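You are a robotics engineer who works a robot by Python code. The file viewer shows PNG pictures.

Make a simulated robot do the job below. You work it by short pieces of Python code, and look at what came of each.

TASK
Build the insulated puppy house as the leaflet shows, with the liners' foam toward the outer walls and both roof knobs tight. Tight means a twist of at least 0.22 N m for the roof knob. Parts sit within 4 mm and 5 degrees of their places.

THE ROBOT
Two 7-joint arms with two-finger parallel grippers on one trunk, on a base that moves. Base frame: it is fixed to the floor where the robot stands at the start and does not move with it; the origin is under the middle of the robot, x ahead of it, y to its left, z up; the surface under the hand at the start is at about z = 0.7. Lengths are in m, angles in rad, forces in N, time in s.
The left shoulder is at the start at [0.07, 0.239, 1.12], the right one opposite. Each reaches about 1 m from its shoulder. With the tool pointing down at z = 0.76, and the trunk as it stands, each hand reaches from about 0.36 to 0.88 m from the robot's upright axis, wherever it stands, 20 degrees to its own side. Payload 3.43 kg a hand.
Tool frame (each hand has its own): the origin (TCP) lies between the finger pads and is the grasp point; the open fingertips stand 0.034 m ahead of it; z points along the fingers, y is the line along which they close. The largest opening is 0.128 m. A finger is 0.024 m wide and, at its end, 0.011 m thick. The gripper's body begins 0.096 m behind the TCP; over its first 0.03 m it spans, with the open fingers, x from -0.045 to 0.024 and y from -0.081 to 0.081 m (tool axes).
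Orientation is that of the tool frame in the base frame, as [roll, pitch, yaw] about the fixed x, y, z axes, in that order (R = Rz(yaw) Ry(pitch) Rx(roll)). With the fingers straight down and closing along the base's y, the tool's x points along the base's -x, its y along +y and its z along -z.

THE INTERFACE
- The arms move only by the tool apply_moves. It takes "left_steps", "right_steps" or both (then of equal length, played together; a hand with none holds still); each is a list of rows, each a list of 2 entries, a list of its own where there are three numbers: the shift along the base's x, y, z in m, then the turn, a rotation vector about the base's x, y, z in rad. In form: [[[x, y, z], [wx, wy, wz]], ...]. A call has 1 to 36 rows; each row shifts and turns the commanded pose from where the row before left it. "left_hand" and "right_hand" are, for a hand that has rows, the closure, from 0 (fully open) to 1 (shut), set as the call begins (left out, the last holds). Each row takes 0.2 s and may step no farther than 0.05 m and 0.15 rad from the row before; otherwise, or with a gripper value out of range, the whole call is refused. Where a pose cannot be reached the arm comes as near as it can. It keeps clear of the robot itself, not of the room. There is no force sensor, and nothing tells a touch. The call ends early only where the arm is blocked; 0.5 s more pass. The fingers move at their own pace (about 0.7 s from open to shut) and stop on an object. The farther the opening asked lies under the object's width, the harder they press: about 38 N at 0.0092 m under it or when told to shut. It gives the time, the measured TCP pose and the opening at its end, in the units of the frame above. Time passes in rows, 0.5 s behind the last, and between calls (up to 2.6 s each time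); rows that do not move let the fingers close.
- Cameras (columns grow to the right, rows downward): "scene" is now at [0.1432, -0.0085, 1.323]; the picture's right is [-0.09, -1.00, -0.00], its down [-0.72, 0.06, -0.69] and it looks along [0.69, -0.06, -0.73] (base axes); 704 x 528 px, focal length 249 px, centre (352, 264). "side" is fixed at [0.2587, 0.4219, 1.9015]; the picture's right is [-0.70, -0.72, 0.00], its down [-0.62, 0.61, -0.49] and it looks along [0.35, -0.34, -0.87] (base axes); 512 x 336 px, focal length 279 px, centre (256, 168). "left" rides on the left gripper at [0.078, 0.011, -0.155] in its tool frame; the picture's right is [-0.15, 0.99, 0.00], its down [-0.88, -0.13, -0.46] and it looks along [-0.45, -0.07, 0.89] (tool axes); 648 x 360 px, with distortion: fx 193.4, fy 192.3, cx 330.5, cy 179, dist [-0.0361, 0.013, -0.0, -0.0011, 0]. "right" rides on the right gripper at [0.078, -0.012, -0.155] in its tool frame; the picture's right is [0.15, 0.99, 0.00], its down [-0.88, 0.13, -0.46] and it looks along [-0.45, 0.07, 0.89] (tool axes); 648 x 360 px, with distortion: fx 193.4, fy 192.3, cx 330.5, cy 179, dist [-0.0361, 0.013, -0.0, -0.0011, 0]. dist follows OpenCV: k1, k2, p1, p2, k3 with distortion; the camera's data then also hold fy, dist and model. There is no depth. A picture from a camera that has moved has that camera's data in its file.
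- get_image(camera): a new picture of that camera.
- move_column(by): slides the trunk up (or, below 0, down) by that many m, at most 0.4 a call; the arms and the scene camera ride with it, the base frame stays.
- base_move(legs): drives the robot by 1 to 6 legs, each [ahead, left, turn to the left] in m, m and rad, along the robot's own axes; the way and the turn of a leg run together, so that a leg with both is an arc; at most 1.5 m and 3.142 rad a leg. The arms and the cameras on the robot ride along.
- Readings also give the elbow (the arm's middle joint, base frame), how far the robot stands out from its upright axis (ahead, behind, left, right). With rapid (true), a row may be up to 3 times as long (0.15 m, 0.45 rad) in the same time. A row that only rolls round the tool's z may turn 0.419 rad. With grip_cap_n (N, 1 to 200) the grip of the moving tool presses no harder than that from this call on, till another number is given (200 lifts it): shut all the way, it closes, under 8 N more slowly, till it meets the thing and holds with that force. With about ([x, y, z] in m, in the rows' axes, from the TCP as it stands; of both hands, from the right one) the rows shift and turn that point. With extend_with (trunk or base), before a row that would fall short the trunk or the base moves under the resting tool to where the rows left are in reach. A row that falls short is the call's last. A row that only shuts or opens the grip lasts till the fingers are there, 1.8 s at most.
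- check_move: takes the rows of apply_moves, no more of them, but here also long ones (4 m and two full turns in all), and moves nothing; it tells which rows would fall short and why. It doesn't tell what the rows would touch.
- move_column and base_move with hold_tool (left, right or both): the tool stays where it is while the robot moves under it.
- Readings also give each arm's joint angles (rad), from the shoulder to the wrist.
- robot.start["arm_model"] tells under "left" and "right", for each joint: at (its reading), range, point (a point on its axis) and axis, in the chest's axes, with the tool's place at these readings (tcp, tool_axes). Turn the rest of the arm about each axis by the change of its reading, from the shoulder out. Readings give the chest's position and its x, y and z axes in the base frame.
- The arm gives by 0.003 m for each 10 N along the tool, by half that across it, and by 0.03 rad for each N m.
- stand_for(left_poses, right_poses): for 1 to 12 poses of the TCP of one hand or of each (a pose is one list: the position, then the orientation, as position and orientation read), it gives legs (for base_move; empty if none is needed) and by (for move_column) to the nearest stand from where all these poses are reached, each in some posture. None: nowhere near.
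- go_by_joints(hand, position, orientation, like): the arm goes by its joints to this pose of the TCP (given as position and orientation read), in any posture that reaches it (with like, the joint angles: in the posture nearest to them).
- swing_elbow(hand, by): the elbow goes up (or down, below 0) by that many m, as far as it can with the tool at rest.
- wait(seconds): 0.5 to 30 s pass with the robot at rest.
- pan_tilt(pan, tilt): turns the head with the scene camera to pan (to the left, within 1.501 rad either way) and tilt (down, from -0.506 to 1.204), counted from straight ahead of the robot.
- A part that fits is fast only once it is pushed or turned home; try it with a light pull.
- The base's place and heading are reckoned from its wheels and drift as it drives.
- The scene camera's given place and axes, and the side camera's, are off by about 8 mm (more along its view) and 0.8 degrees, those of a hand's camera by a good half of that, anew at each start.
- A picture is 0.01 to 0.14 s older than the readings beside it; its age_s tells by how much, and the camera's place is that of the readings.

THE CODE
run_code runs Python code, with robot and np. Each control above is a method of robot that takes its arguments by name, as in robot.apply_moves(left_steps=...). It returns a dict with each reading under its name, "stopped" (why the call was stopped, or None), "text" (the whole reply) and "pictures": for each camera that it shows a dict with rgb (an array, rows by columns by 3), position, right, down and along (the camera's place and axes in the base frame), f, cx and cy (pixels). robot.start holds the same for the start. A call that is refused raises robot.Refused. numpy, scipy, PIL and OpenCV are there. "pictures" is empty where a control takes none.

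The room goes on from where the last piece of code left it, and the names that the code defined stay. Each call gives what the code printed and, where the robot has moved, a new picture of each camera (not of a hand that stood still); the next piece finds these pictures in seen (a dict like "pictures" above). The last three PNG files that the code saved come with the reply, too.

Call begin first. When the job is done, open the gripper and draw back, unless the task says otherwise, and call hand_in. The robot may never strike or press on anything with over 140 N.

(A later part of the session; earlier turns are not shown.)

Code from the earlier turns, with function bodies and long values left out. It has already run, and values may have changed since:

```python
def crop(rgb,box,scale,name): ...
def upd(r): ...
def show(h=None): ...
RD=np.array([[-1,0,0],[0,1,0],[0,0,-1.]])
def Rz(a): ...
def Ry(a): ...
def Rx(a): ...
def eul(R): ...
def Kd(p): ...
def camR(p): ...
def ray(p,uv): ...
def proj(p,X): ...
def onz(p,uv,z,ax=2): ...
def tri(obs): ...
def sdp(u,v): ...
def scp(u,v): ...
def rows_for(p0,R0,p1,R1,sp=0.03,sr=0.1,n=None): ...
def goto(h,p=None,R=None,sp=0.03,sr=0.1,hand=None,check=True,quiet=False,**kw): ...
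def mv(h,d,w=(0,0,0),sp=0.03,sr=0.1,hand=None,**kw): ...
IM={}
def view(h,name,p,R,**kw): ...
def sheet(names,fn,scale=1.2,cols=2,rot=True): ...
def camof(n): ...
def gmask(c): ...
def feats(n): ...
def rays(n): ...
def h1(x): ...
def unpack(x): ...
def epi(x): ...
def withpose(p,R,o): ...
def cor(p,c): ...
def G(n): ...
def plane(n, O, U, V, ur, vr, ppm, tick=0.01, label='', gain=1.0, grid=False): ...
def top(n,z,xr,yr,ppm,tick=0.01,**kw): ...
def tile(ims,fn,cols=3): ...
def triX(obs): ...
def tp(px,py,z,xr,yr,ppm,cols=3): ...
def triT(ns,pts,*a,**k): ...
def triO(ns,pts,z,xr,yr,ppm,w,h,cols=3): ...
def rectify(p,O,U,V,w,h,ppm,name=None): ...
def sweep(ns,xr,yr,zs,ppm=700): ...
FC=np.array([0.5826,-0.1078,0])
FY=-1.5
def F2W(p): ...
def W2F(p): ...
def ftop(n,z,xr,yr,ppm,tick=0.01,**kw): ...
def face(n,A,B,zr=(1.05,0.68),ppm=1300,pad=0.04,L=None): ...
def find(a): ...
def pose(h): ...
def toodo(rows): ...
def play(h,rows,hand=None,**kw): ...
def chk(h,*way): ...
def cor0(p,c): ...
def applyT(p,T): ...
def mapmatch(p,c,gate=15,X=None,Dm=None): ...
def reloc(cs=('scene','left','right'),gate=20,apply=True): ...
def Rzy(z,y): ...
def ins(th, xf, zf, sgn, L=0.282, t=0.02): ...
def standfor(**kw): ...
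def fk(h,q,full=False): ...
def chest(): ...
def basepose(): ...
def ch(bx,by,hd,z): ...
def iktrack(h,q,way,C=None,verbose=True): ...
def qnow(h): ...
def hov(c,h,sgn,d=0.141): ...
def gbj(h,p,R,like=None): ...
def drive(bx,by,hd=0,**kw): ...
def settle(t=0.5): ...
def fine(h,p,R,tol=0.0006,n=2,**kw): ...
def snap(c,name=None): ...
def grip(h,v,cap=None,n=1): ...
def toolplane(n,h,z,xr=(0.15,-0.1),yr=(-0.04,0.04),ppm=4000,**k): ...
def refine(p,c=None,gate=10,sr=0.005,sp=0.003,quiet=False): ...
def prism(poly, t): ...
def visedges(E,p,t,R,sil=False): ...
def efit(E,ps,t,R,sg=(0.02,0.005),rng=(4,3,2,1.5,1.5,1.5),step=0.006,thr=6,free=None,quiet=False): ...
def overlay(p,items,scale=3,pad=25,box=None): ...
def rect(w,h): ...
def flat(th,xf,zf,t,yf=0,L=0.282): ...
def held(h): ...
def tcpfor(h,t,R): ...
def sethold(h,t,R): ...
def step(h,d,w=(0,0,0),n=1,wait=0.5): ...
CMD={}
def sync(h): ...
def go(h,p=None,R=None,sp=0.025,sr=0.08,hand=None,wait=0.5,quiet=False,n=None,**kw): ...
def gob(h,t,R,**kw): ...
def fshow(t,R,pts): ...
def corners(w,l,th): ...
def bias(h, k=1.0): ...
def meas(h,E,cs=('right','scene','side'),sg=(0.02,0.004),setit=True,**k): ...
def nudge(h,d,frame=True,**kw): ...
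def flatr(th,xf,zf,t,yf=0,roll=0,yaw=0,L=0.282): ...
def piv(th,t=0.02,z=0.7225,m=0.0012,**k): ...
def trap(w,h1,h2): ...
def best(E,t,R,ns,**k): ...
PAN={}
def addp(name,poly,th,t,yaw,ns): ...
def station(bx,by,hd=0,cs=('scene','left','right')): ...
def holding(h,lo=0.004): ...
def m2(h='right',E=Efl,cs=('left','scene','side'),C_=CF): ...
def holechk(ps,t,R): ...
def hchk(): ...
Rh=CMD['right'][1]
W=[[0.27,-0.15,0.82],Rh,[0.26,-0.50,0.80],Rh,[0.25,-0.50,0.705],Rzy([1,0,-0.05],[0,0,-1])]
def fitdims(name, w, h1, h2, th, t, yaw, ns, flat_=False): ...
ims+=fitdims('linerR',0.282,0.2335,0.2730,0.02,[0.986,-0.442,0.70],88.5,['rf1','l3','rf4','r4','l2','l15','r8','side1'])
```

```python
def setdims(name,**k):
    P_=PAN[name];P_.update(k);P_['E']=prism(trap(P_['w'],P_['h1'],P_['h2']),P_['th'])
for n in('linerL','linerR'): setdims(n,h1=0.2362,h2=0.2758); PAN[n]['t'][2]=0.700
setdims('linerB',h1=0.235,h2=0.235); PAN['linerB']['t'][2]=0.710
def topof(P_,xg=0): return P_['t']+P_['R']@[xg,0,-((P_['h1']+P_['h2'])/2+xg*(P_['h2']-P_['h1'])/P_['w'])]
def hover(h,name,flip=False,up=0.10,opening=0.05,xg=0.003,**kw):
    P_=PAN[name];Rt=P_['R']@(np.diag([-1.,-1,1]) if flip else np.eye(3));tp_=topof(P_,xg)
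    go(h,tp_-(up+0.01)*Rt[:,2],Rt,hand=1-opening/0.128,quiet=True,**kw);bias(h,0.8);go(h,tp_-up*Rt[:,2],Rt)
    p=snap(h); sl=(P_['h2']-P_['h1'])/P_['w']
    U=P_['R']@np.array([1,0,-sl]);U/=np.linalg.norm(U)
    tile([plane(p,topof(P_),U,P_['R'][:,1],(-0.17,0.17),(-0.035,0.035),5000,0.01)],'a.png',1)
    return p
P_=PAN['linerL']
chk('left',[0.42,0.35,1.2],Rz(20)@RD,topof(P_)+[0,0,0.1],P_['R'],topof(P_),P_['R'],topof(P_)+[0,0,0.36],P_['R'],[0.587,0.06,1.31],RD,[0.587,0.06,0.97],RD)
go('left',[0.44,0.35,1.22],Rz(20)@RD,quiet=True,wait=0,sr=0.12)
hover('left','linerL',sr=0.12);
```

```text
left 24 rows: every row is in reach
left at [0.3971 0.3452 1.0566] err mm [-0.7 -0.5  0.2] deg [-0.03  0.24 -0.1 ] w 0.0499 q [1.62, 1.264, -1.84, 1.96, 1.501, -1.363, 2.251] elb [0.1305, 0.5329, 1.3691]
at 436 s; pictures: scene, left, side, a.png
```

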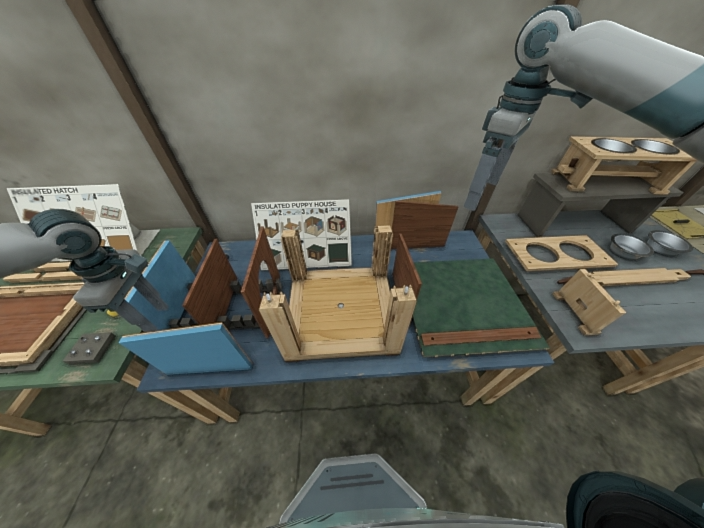

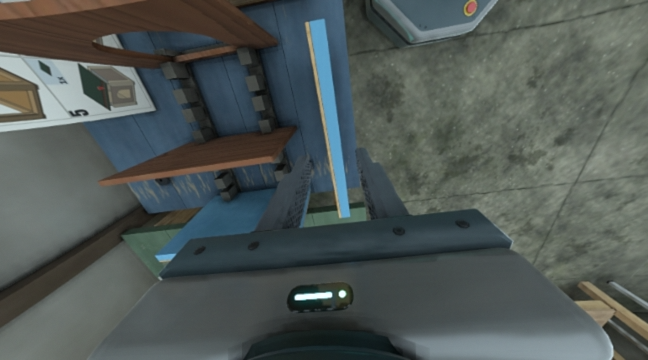

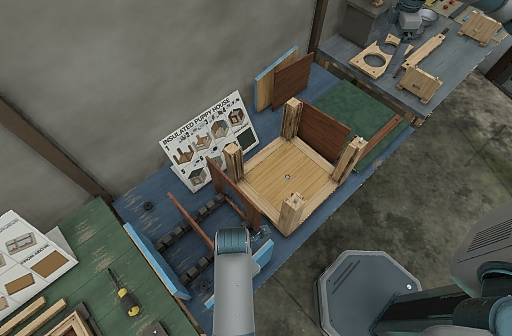

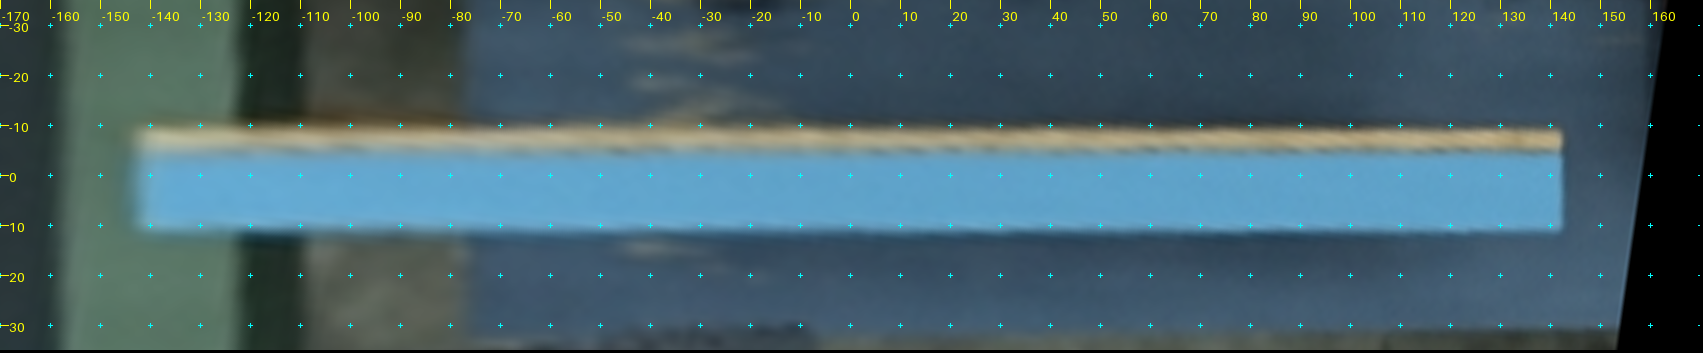

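```python
def pick(h,name,flip=False,dy=0.0,dx=0.0,depth=0.025,xg=0.003,test=True):
    P_=PAN[name];Rt=P_['R']@(np.diag([-1.,-1,1]) if flip else np.eye(3))
    g=topof(P_,xg)+P_['R']@[dx,dy,depth]
    go(h,g-(depth+0.045)*Rt[:,2],Rt,quiet=True);bias(h,0.6)
    go(h,g,Rt,sp=0.012)
    grip(h,1-(P_['th']+0.010)/0.128)
    grip(h,1.0,cap=200,n=4); holding(h,P_['th']-0.003)
    sethold(h,P_['t']+P_['R']@[dx,dy,0],P_['R'])
    go(h,g-0.01*Rt[:,2],sp=0.004,quiet=True); settle(1.0); holding(h,P_['th']-0.003)
    return g,Rt
def lift(h,z,sp=0.016):
    p,R=CMD[h]
    while p[2]<z-1e-6:
        p=p+[0,0,min(0.09,z-p[2])]; go(h,p,sp=sp,quiet=True,wait=0); holding(h)
def slot(x,y,z,yaw=0): return F2W([x,y,z]),Rz(FY+yaw)@RD
def PC(P_): return dict(botT=[P_['w']/2,0,0],botS=[-P_['w']/2,0,0],topT=[P_['w']/2,0,-P_['h2']],topS=[-P_['w']/2,0,-P_['h1']])
g,Rt=pick('left','linerL',dy=0.0005)
lift('left',1.31)
go('left',[0.47,0.26,1.31],Rz(45)@RD,sp=0.015,sr=0.07,quiet=True,wait=0); holding('left')
gob('left',*slot(0,0.1675,1.075),sp=0.015,sr=0.07); holding('left')
OBS_R=(np.array([0.58,-0.11,1.19]),Rx(30)@Rz(88.5)@RD)
if chk('right',*OBS_R):
    go('right',[0.58,-0.25,1.22],OBS_R[1],quiet=True,wait=0); go('right',*OBS_R)
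    t,R,ps=meas('left',P_['E']); fshow(t,R,PC(P_))
    tile([overlay(p,[(P_['E'],t,R)],4)[:,:640] for p in ps],'a.png',3)
```

```text
left at [0.3964 0.3469 0.9309] err mm [-0.6  1.1 -0.5] deg [-0.16 -0.1  -0.05] w 0.0499 q [1.361, 1.185, -1.881, 1.838, 1.342, -1.11, 2.269] elb [0.1539, 0.517, 1.3227]
left width 0.0298 [0.3963 0.3465 0.9309]
left width 0.0195 [0.3964 0.3467 0.9309]
hold [ -2.7  -0.7 230.9] [ 0.01 -0.15 -0.05]
left at [0.586  0.0612 1.3047] err mm [ 1.1  0.8 -1.2] deg [ 0.26 -0.04  0.15] w 0.0195 q [1.812, 0.469, -1.52, 1.333, 1.74, -1.775, 0.869] elb [0.3519, 0.2944, 1.4713]
right 4 rows: every row is in reach
right at [ 0.5819 -0.1132  1.1911] err mm [ 1.9 -3.2  1.1] deg [ 0.09  0.07 -0.11] w 0.1278 q [1.489, 0.414, -1.354, 1.412, 1.761, -1.3, -0.585] elb [0.3575, -0.4902, 1.3459]
refine right inl 126 / 164 rot [ 0.04 -0.03  0.05] pos [-1.4 -0.5 -0. ]
refine scene inl 139 / 161 rot [-0.01  0.02 -0.02] pos [ 0.4  0.4 -0. ]
efit n [27, 231, 163] med px 0.19 change (body axes) deg [-0.11  0.22 -0.06] mm [-3.8  0.   0.8] sd [0.09 0.13 0.09] [0.5 0.3 0.3]
hold [ -6.5  -0.6 231.7] [-0.1   0.07 -0.1 ]
botT [-136.6  169.7 1073.5]
botS [ 145.4  170.7 1072.6]
topT [-135.7  168.2 1349.2]
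topS [ 146.1  169.5 1308.8]
at 466 s; pictures: scene, right, left, side, a.png
```

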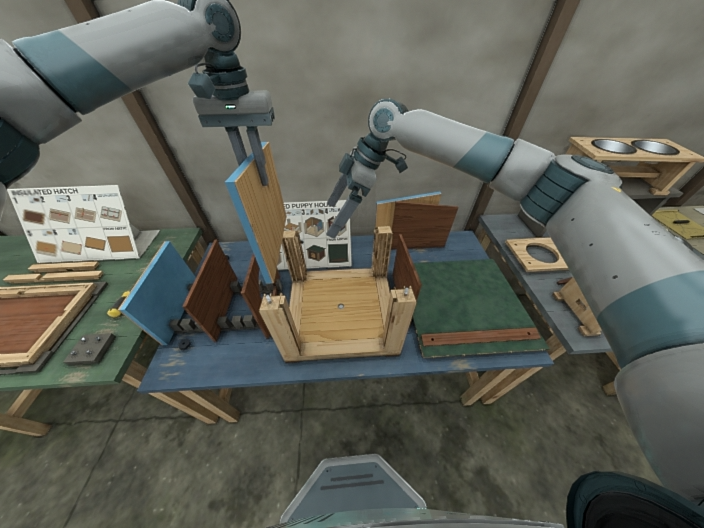

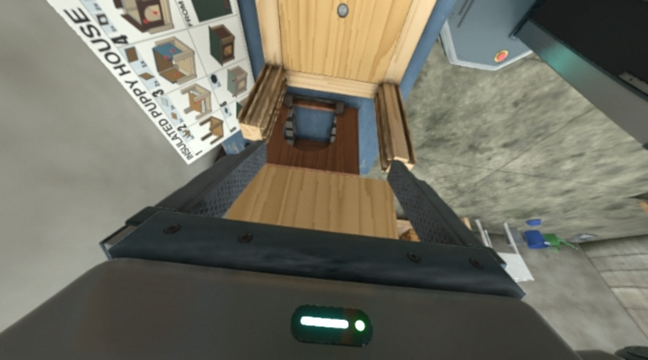

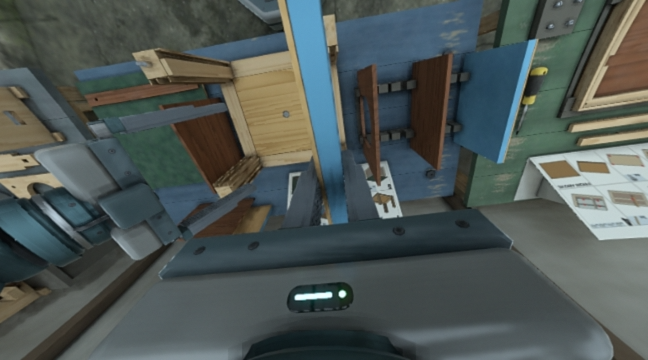

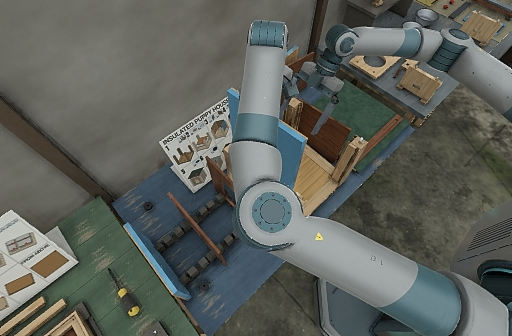

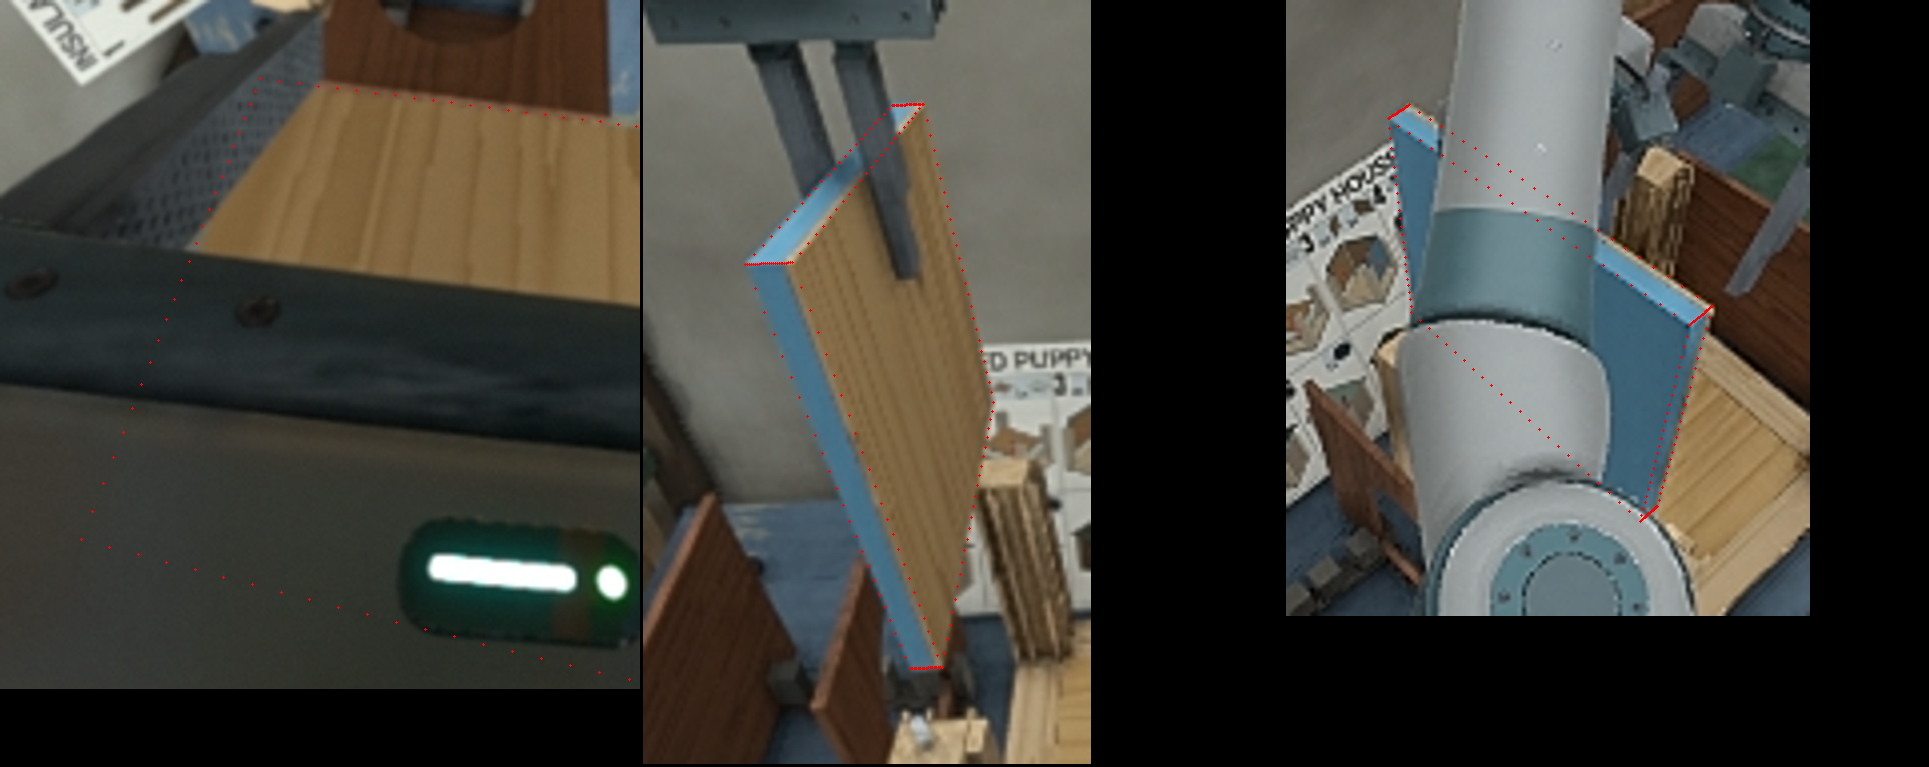

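```python
OBS_R=(np.array([0.58,-0.11,1.23]),Rx(55)@Rz(88.5)@RD)
go('right',*OBS_R)
bias('left',0.7)
gob('left',*slot(0.003,0.1675,1.034),sp=0.008)
def mp(h,name,cs,draw=True):
    P_=PAN[name];t,R,ps=meas(h,P_['E'],cs=cs); fshow(t,R,PC(P_))
    if draw: tile([overlay(p,[(P_['E'],t,R)],4)[:,:640] for p in ps],'a.png',3)
    return t,R,ps
CS=('right','scene','side')
t,R,ps=mp('left','linerL',CS)
```

```text
right at [ 0.5807 -0.1129  1.2311] err mm [ 0.7 -2.9  1.1] deg [ 0.26 -0.1  -0.03] w 0.1278 q [1.307, 0.513, -1.124, 1.459, 1.943, -1.117, -0.761] elb [0.3311, -0.5358, 1.284]
left at [0.5834 0.0603 1.2657] err mm [ 0.2 -0.5  0. ] deg [-0.15  0.19 -0.3 ] w 0.0195 q [1.761, 0.487, -1.527, 1.382, 1.714, -1.726, 0.885] elb [0.351, 0.3038, 1.4434]
refine right inl 55 / 76 rot [-0.05  0.04 -0.01] pos [ 0.2 -1.2  1.1]
refine scene inl 150 / 175 rot [ 0.01  0.   -0.01] pos [-0.1 -0.1 -0.1]
efit n [99, 236, 159] med px 0.35 change (body axes) deg [-0.21  0.   -0.26] mm [ 1.3  0.1 -1.4] sd [0.09 0.12 0.1 ] [0.3 0.3 0.3]
hold [ -5.2  -0.5 230.3] [-0.32  0.07 -0.36]
botT [-139.9  166.4 1035.9]
botS [ 142.1  166.2 1035. ]
topT [-139.   166.2 1311.7]
topS [ 142.8  166.  1271.2]
at 472 s; pictures: scene, right, left, side, a.png
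```

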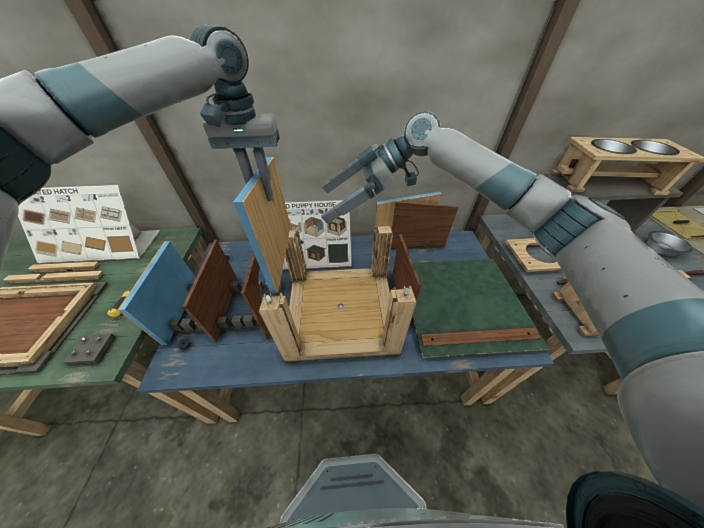

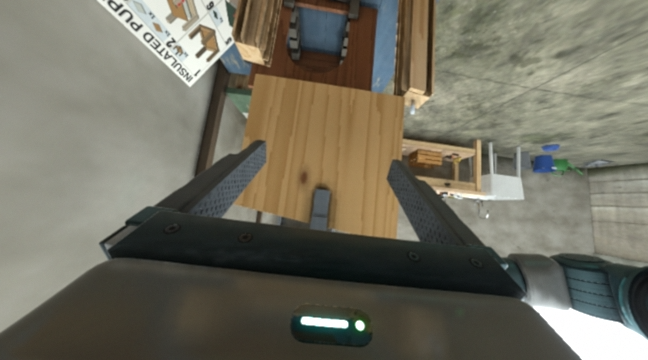

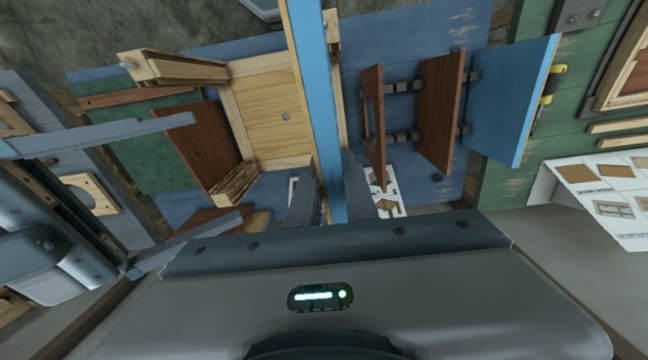

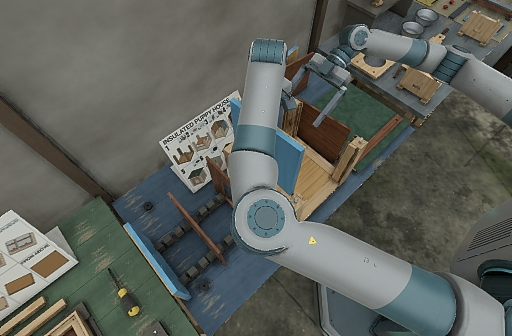

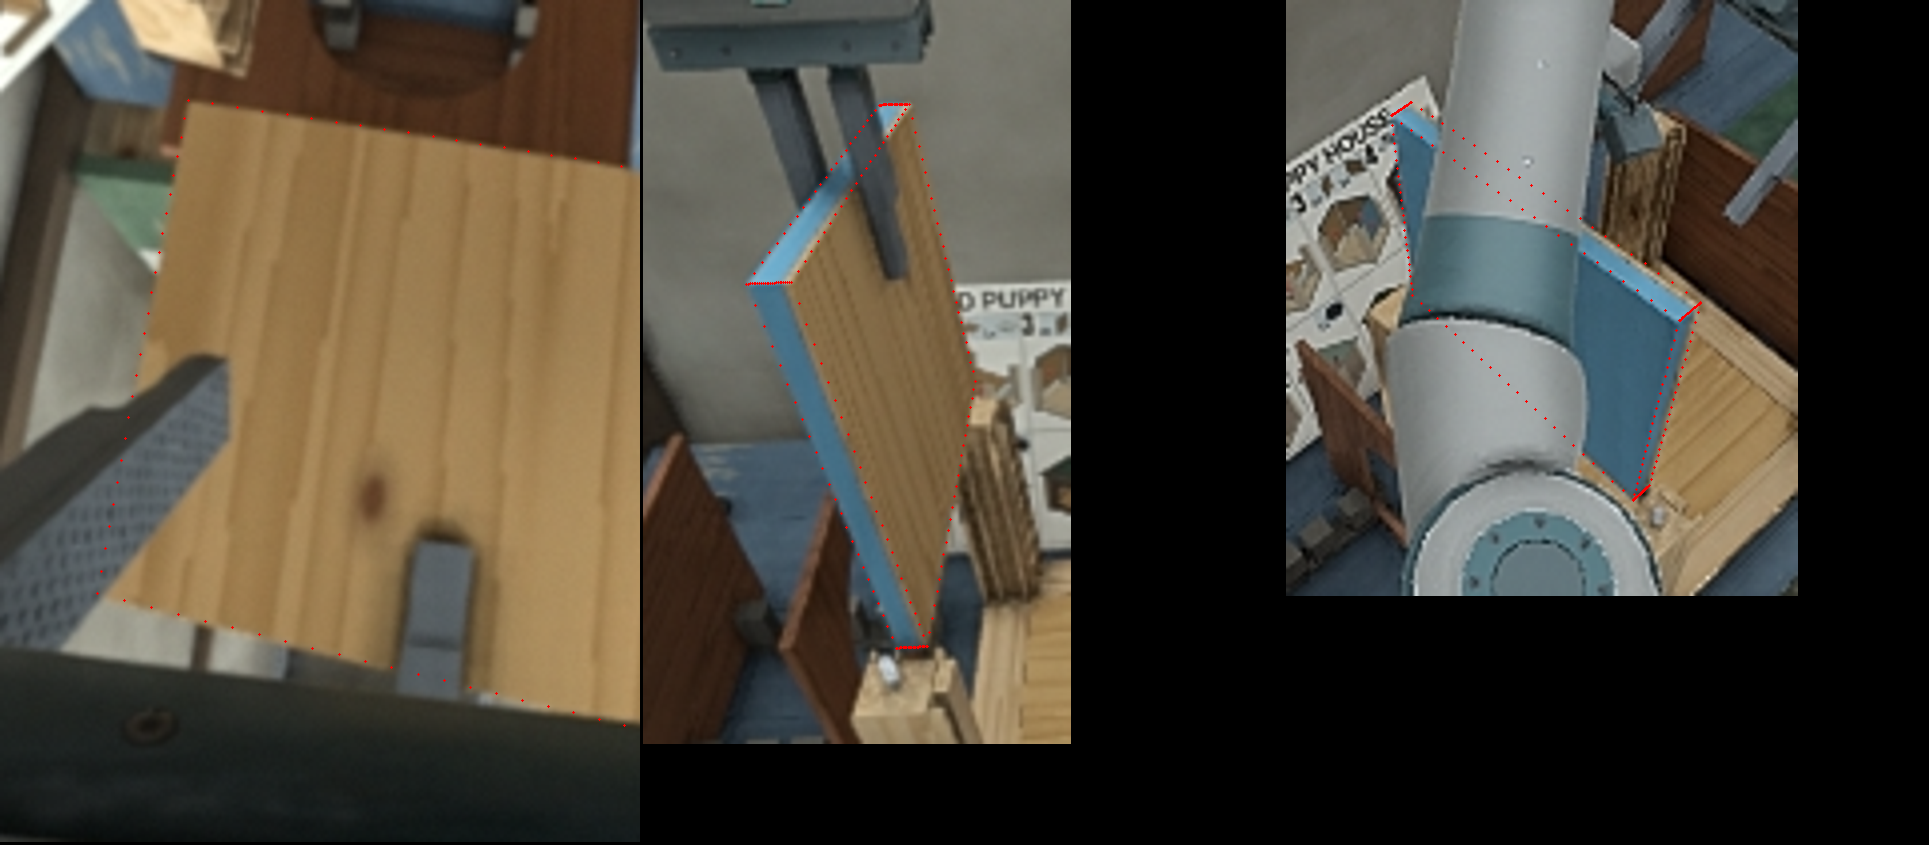

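```python
def vs(h,name,x,y,z,yaw=0,cs=None,sp=0.004,draw=False,b=0.6):
    bias(h,b); gob(h,*slot(x,y,z,yaw),sp=sp); return mp(h,name,cs or CS,draw)
t,R,ps=vs('left','linerL',0.003,0.1675,1.029)
e=W2F(t+R@[0.141,0,0])
if abs(e[1]-0.1675)<0.0013:
    nudge('left',[0,0.1675-e[1],-0.012],sp=0.003); t,R,ps=mp('left','linerL',CS,draw=False)
crop(ps[1]['rgb'],(245,265,305,325),12,'a.png')
```

```text
left at [0.584  0.0614 1.2596] err mm [-0.6 -0.2  0.4] deg [-0.01 -0.28  0.01] w 0.0195 q [1.752, 0.494, -1.529, 1.393, 1.702, -1.714, 0.888] elb [0.3558, 0.3018, 1.4438]
refine right inl 54 / 80 rot [-0.05  0.03  0.01] pos [ 0.3 -1.2  1. ]
refine scene inl 156 / 176 rot [-0.  0. -0.] pos [-0.1  0.3 -0.2]
efit n [105, 239, 166] med px 0.33 change (body axes) deg [-0.03  0.02  0.18] mm [-0.4  0.1  0.3] sd [0.09 0.11 0.09] [0.3 0.3 0.2]
hold [ -5.6  -0.4 230.6] [-0.35  0.09 -0.18]
botT [-137.1  167.8 1028.6]
botS [ 144.9  167.  1029.8]
topT [-138.3  167.7 1304.4]
topS [ 143.8  166.9 1266. ]
left at [0.5856 0.0609 1.2472] err mm [ 1.  -0.4 -0. ] deg [-0.01 -0.28  0.01] w 0.0195 q [1.735, 0.496, -1.532, 1.4, 1.689, -1.7, 0.89] elb [0.3485, 0.3022, 1.4375]
refine right inl 53 / 75 rot [-0.04  0.05 -0.04] pos [-0.5 -1.5  1.5]
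refine scene inl 152 / 179 rot [ 0.   -0.01 -0.01] pos [-0.5 -0.  -0.2]
efit n [115, 235, 161] med px 0.40 change (body axes) deg [-0.07  0.09 -0.07] mm [ 1.5  0.6 -0.2] sd [0.09 0.12 0.09] [0.3 0.3 0.3]
hold [ -4.    0.2 230.3] [-0.42  0.18 -0.25]
botT [-137.1  167.7 1016.5]
botS [ 144.9  167.2 1017.3]
topT [-137.9  167.3 1292.3]
topS [ 144.2  166.8 1253.5]
at 476 s; pictures: scene, left, side, a.png
```

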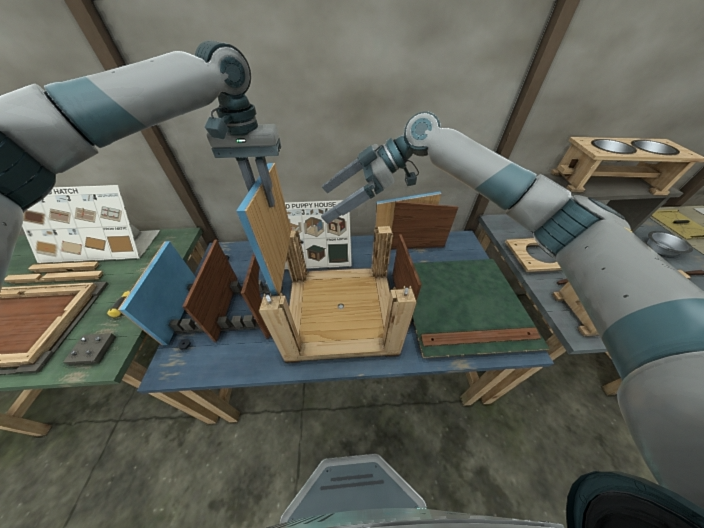

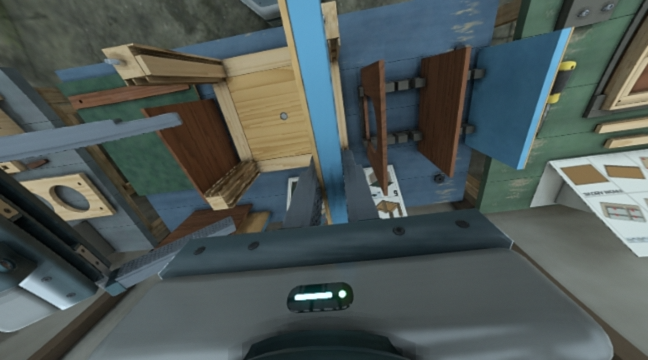

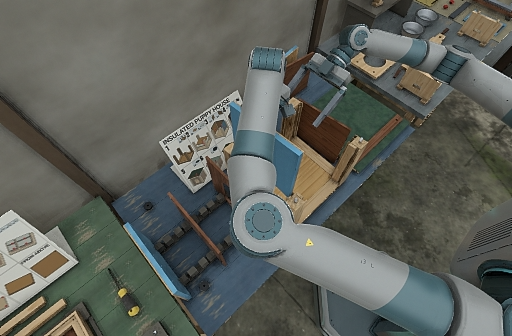

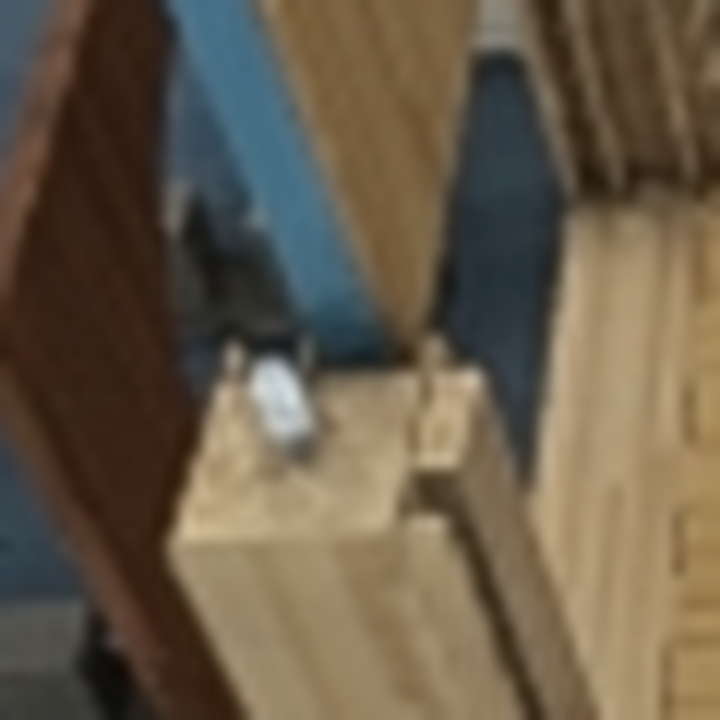

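```python
t,R,ps=vs('left','linerL',-0.0005,0.1675,0.992)
e=W2F(t+R@[-0.141,0,0])
if abs(e[1]-0.1675)<0.0014 and e[0]<0.1425:
    nudge('left',[0.1405-e[0],(0.1675-e[1])*0.7,-0.014],sp=0.003); t,R,ps=mp('left','linerL',CS)
```

```text
left at [0.5815 0.0608 1.2224] err mm [-0.3 -0.5  0.1] deg [ 0.09 -0.16 -0.1 ] w 0.0195 q [1.702, 0.51, -1.55, 1.436, 1.667, -1.658, 0.906] elb [0.3539, 0.3092, 1.4261]
refine right inl 58 / 82 rot [-0.05  0.03 -0.01] pos [ 0.1 -1.1  0.8]
refine scene inl 150 / 178 rot [ 0.   -0.01  0.  ] pos [-0.7 -0.1 -0.2]
efit n [128, 237, 184] med px 0.32 change (body axes) deg [ 0.16 -0.12  0.02] mm [-0.9  0.2  1.3] sd [0.09 0.12 0.09] [0.3 0.3 0.3]
hold [ -5.    0.4 231.6] [-0.26  0.06 -0.23]
botT [-140.2  167.8  990.1]
botS [141.8 167.2 991.5]
topT [-141.5  168.1 1265.9]
topS [ 140.7  167.5 1227.7]
left at [0.5817 0.0597 1.2085] err mm [ 1.3 -1.9  0.2] deg [ 0.27 -0.11  0.01] w 0.0195 q [1.682, 0.51, -1.555, 1.443, 1.651, -1.644, 0.915] elb [0.3503, 0.3102, 1.4171]
refine right inl 60 / 83 rot [-0.04  0.04 -0.01] pos [ 0.1 -1.3  0.9]
refine scene inl 145 / 170 rot [-0.01 -0.   -0.  ] pos [-0.3  0.3  0.1]
efit n [134, 238, 185] med px 0.29 change (body axes) deg [ 0.01 -0.01  0.1 ] mm [0.3 0.5 0.2] sd [0.09 0.13 0.09] [0.3 0.3 0.3]
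hold [ -4.7   0.9 231.8] [-0.25  0.05 -0.13]
botT [-140.3  167.2  976.8]
botS [141.7 167.6 977.4]
topT [-140.9  167.8 1252.6]
topS [ 141.2  168.1 1213.6]
at 481 s; pictures: scene, left, side, a.png
```

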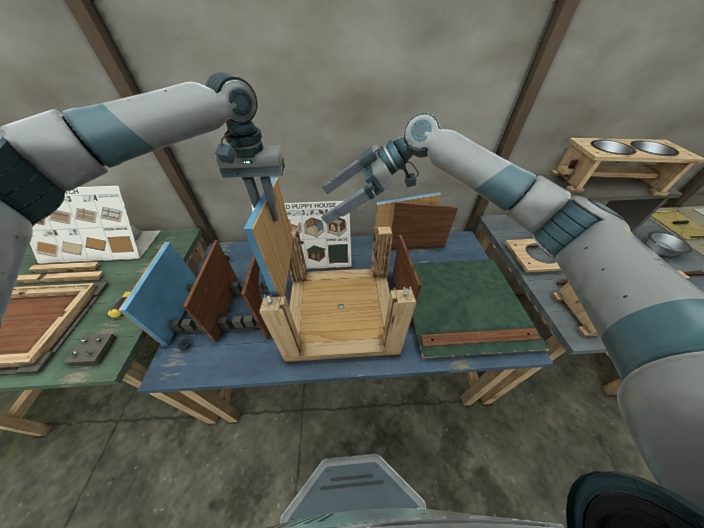

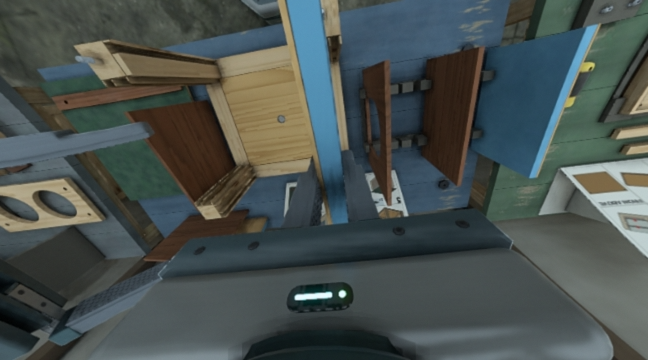

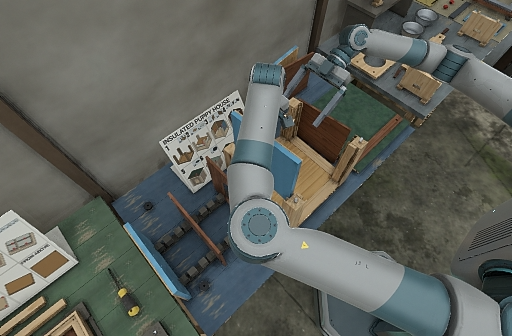

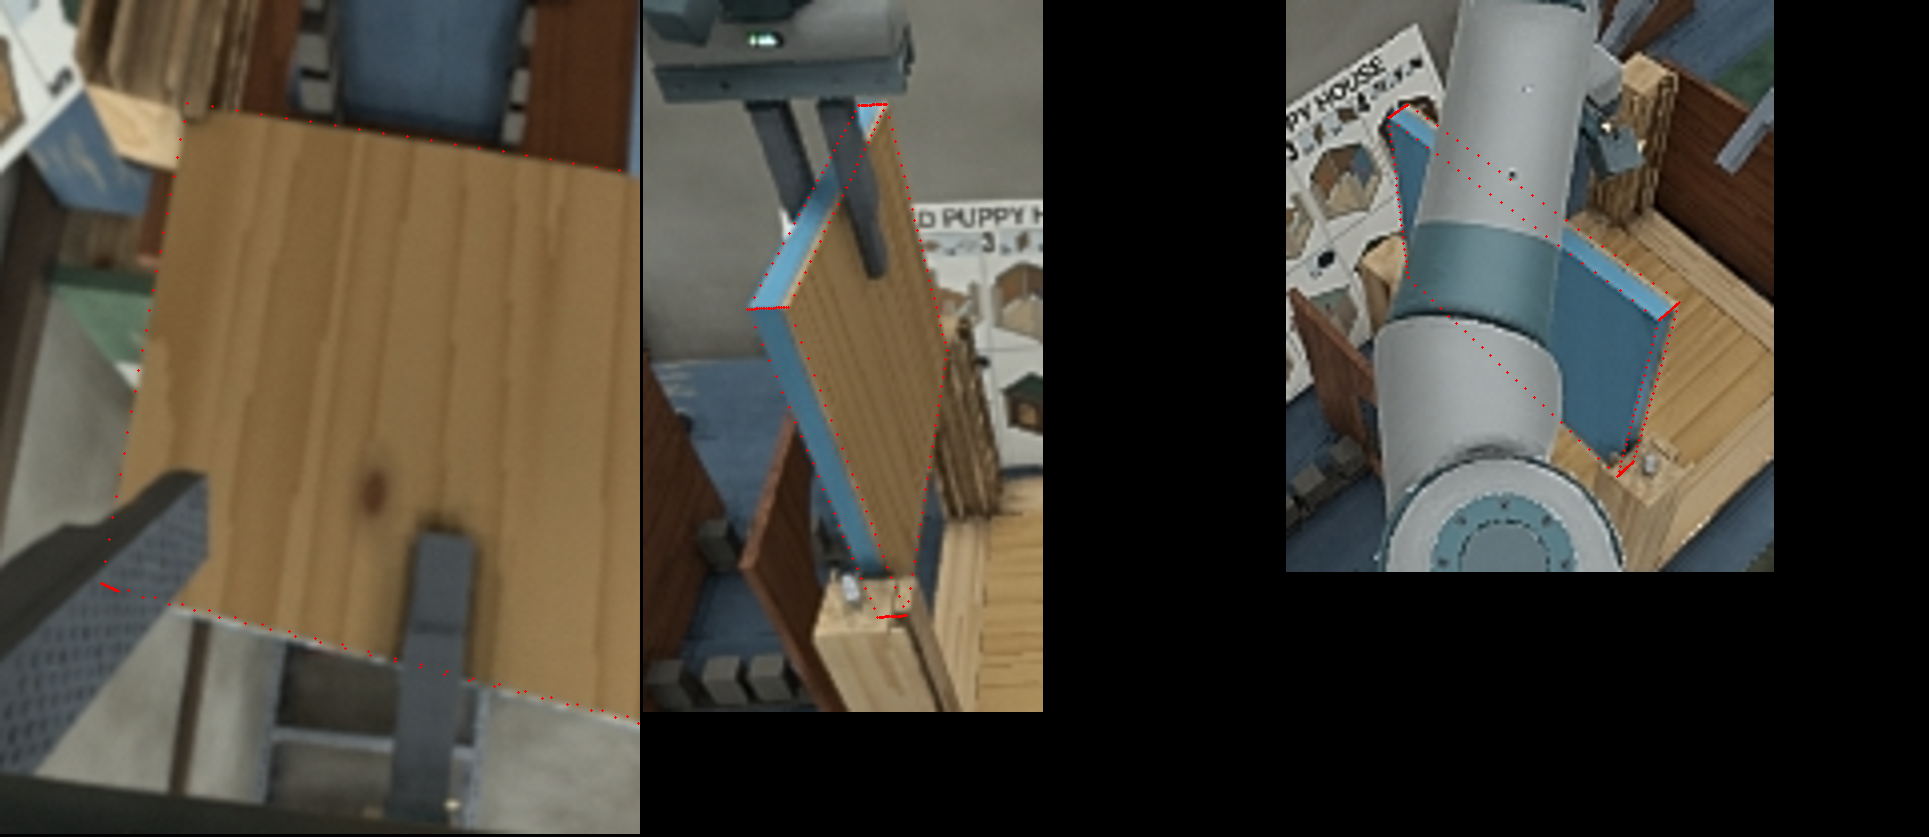

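```python
def down(h,x,y,zs,yaw=0,sp=0.01):
    for z in zs:
        e=gob(h,*slot(x,y,z,yaw),sp=sp if z>0.755 else 0.003); holding(h)
        if e[2]>0.005 or np.linalg.norm(e[:2])>0.005: raise RuntimeError('resistance')
bias('left',0.5)
down('left',0,0.1675,(0.93,0.87,0.81,0.76))
t,R,ps=mp('left','linerL',('scene','right'),draw=False)
down('left',0,0.1675,(0.7465,))
grip('left',1-0.036/0.128,n=2)
nudge('left',[0,0,0.13],sp=0.015)
def placed(name,x,y,yaw=0,cs=('scene','left','right')):
    P_=PAN[name];ps=[refine(snap(c),quiet=True) if c!='side' else snap(c) for c in cs]
    tile([overlay(p,[(P_['E'],*slot(x,y,0.7465,yaw))],4)[:,:640] for p in ps],'a.png',3); return ps
ps=placed('linerL',0,0.1675)
```

```text
left at [0.5796 0.0612 1.1623] err mm [-2.5  1.4  0.5] deg [ 0.09 -0.3   0.01] w 0.0195 q [1.637, 0.518, -1.597, 1.464, 1.62, -1.574, 0.927] elb [0.3551, 0.314, 1.3953]
left at [0.5817 0.0605 1.102 ] err mm [-0.4  0.6  0.2] deg [-0.19 -0.06 -0.16] w 0.0195 q [1.548, 0.517, -1.613, 1.457, 1.555, -1.506, 0.918] elb [0.3524, 0.3122, 1.3613]
left at [0.5819 0.0601 1.0393] err mm [-0.2  0.2 -2.5] deg [-0.07  0.05 -0.1 ] w 0.0195 q [1.475, 0.503, -1.655, 1.426, 1.504, -1.422, 0.909] elb [0.355, 0.3041, 1.3266]
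left at [0.581  0.0594 0.9912] err mm [-1.1 -0.4 -0.6] deg [0.05 0.22 0.01] w 0.0195 q [1.403, 0.487, -1.665, 1.388, 1.454, -1.368, 0.899] elb [0.3556, 0.3021, 1.3006]
refine scene inl 128 / 143 rot [-0.01 -0.04 -0.  ] pos [-1.   0.2 -0.6]
refine right inl 57 / 70 rot [-0.03  0.04  0.  ] pos [ 0.  -0.7 -0. ]
efit n [185, 126] med px 0.18 change (body axes) deg [-0.5  -0.33  0.14] mm [ 5.3  1.3 -3.5] sd [0.16 0.16 0.14] [0.5 0.5 0.4]
hold [  0.6   2.2 228.3] [-0.75 -0.28  0.  ]
botT [-148.3  168.8  762.7]
botS [133.7 168.2 763.2]
topT [-148.8  166.2 1038.4]
topS [133.3 165.9 999.4]
left at [0.5832 0.0616 0.9782] err mm [-5.5  1.2  3.4] deg [ 0.31 -0.12 -0.13] w 0.0195 q [1.382, 0.471, -1.679, 1.34, 1.452, -1.339, 0.871] elb [0.3534, 0.2932, 1.296]
Traceback (most recent call last):
  File "code72", line 9, in <module>
    down('left',0,0.1675,(0.7465,))
    ~~~~^^^^^^^^^^^^^^^^^^^^^^^^^^^
  File "code72", line 5, in down
    if e[2]>0.005 or np.linalg.norm(e[:2])>0.005: raise RuntimeError('resistance')
                                                  ^^^^^^^^^^^^^^^^^^^^^^^^^^^^^^^^
RuntimeError: resistance
at 492 s; pictures: scene, left, side
```

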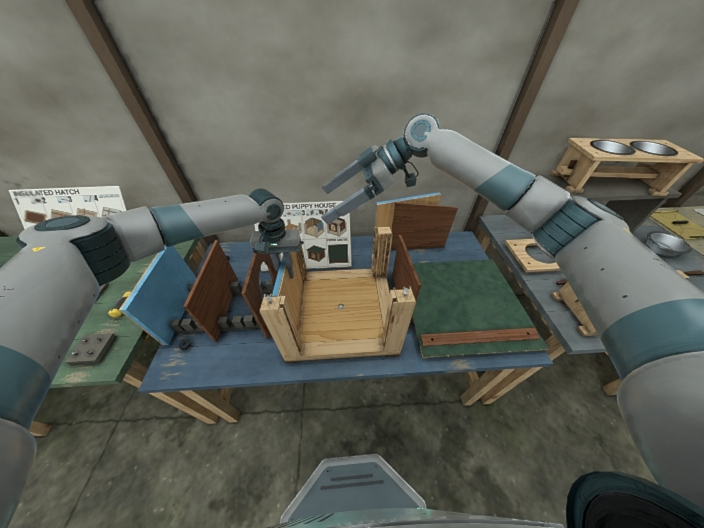

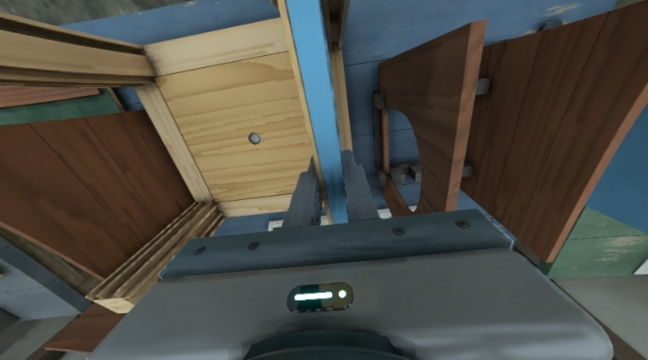

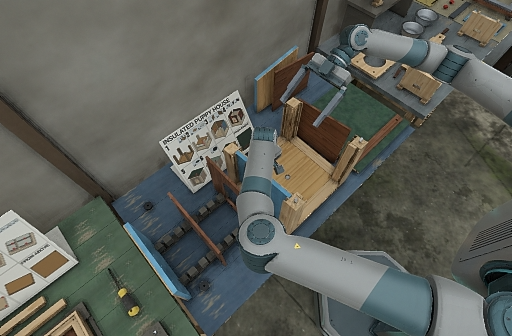

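```python
p,Rm=pose('left')
go('left',p+[-0.0005,0,0],Rm,sp=0.003)
grip('left',1-0.036/0.128,n=2)
nudge('left',[0,0,0.13],sp=0.015)
def placed(name,x,y,yaw=0,cs=('scene','left','right')):
    P_=PAN[name];ps=[refine(snap(c),quiet=True) if c!='side' else snap(c) for c in cs]
    tile([overlay(p,[(P_['E'],*slot(x,y,0.7465,yaw))],4)[:,:640] for p in ps],'a.png',3); return ps
ps=placed('linerL',0,0.1675)
def roofplane(p,xr=(-0.21,0.21),yr=(-0.22,0.22),ppm=2000,tick=0.02,dz=0,**k):
    # plane of the post tops, in frame x,y
    return plane(p,FC+[0,0,1.0045+dz],Rz(FY)[:,1],Rz(FY)@[1,0,-0.138],(max(yr),min(yr)),(max(xr),min(xr)),ppm,tick,**k)
tile([roofplane(ps[1],yr=(0.12,0.22),ppm=3500,tick=0.01),roofplane(ps[0],yr=(0.12,0.22),ppm=3500,tick=0.01),roofplane(ps[0],yr=(-0.22,-0.12),ppm=3500,tick=0.01)],'b.png',3)
```

```text
left at [0.5817 0.0607 0.9781] err mm [-1.  -0.9 -0.1] deg [0.06 0.06 0.06] w 0.0195 q [1.382, 0.482, -1.679, 1.363, 1.447, -1.339, 0.887] elb [0.3518, 0.2992, 1.2946]
left width 0.0359 [0.5795 0.0615 0.9788]
left at [0.5802 0.0617 1.1085] err mm [-2.5  0.2  0.3] deg [0.06 0.06 0.06] w 0.0359 q [1.553, 0.518, -1.609, 1.452, 1.564, -1.515, 0.916] elb [0.3528, 0.3121, 1.3641]
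at 498 s; pictures: scene, left, side, a.png, b.png
```

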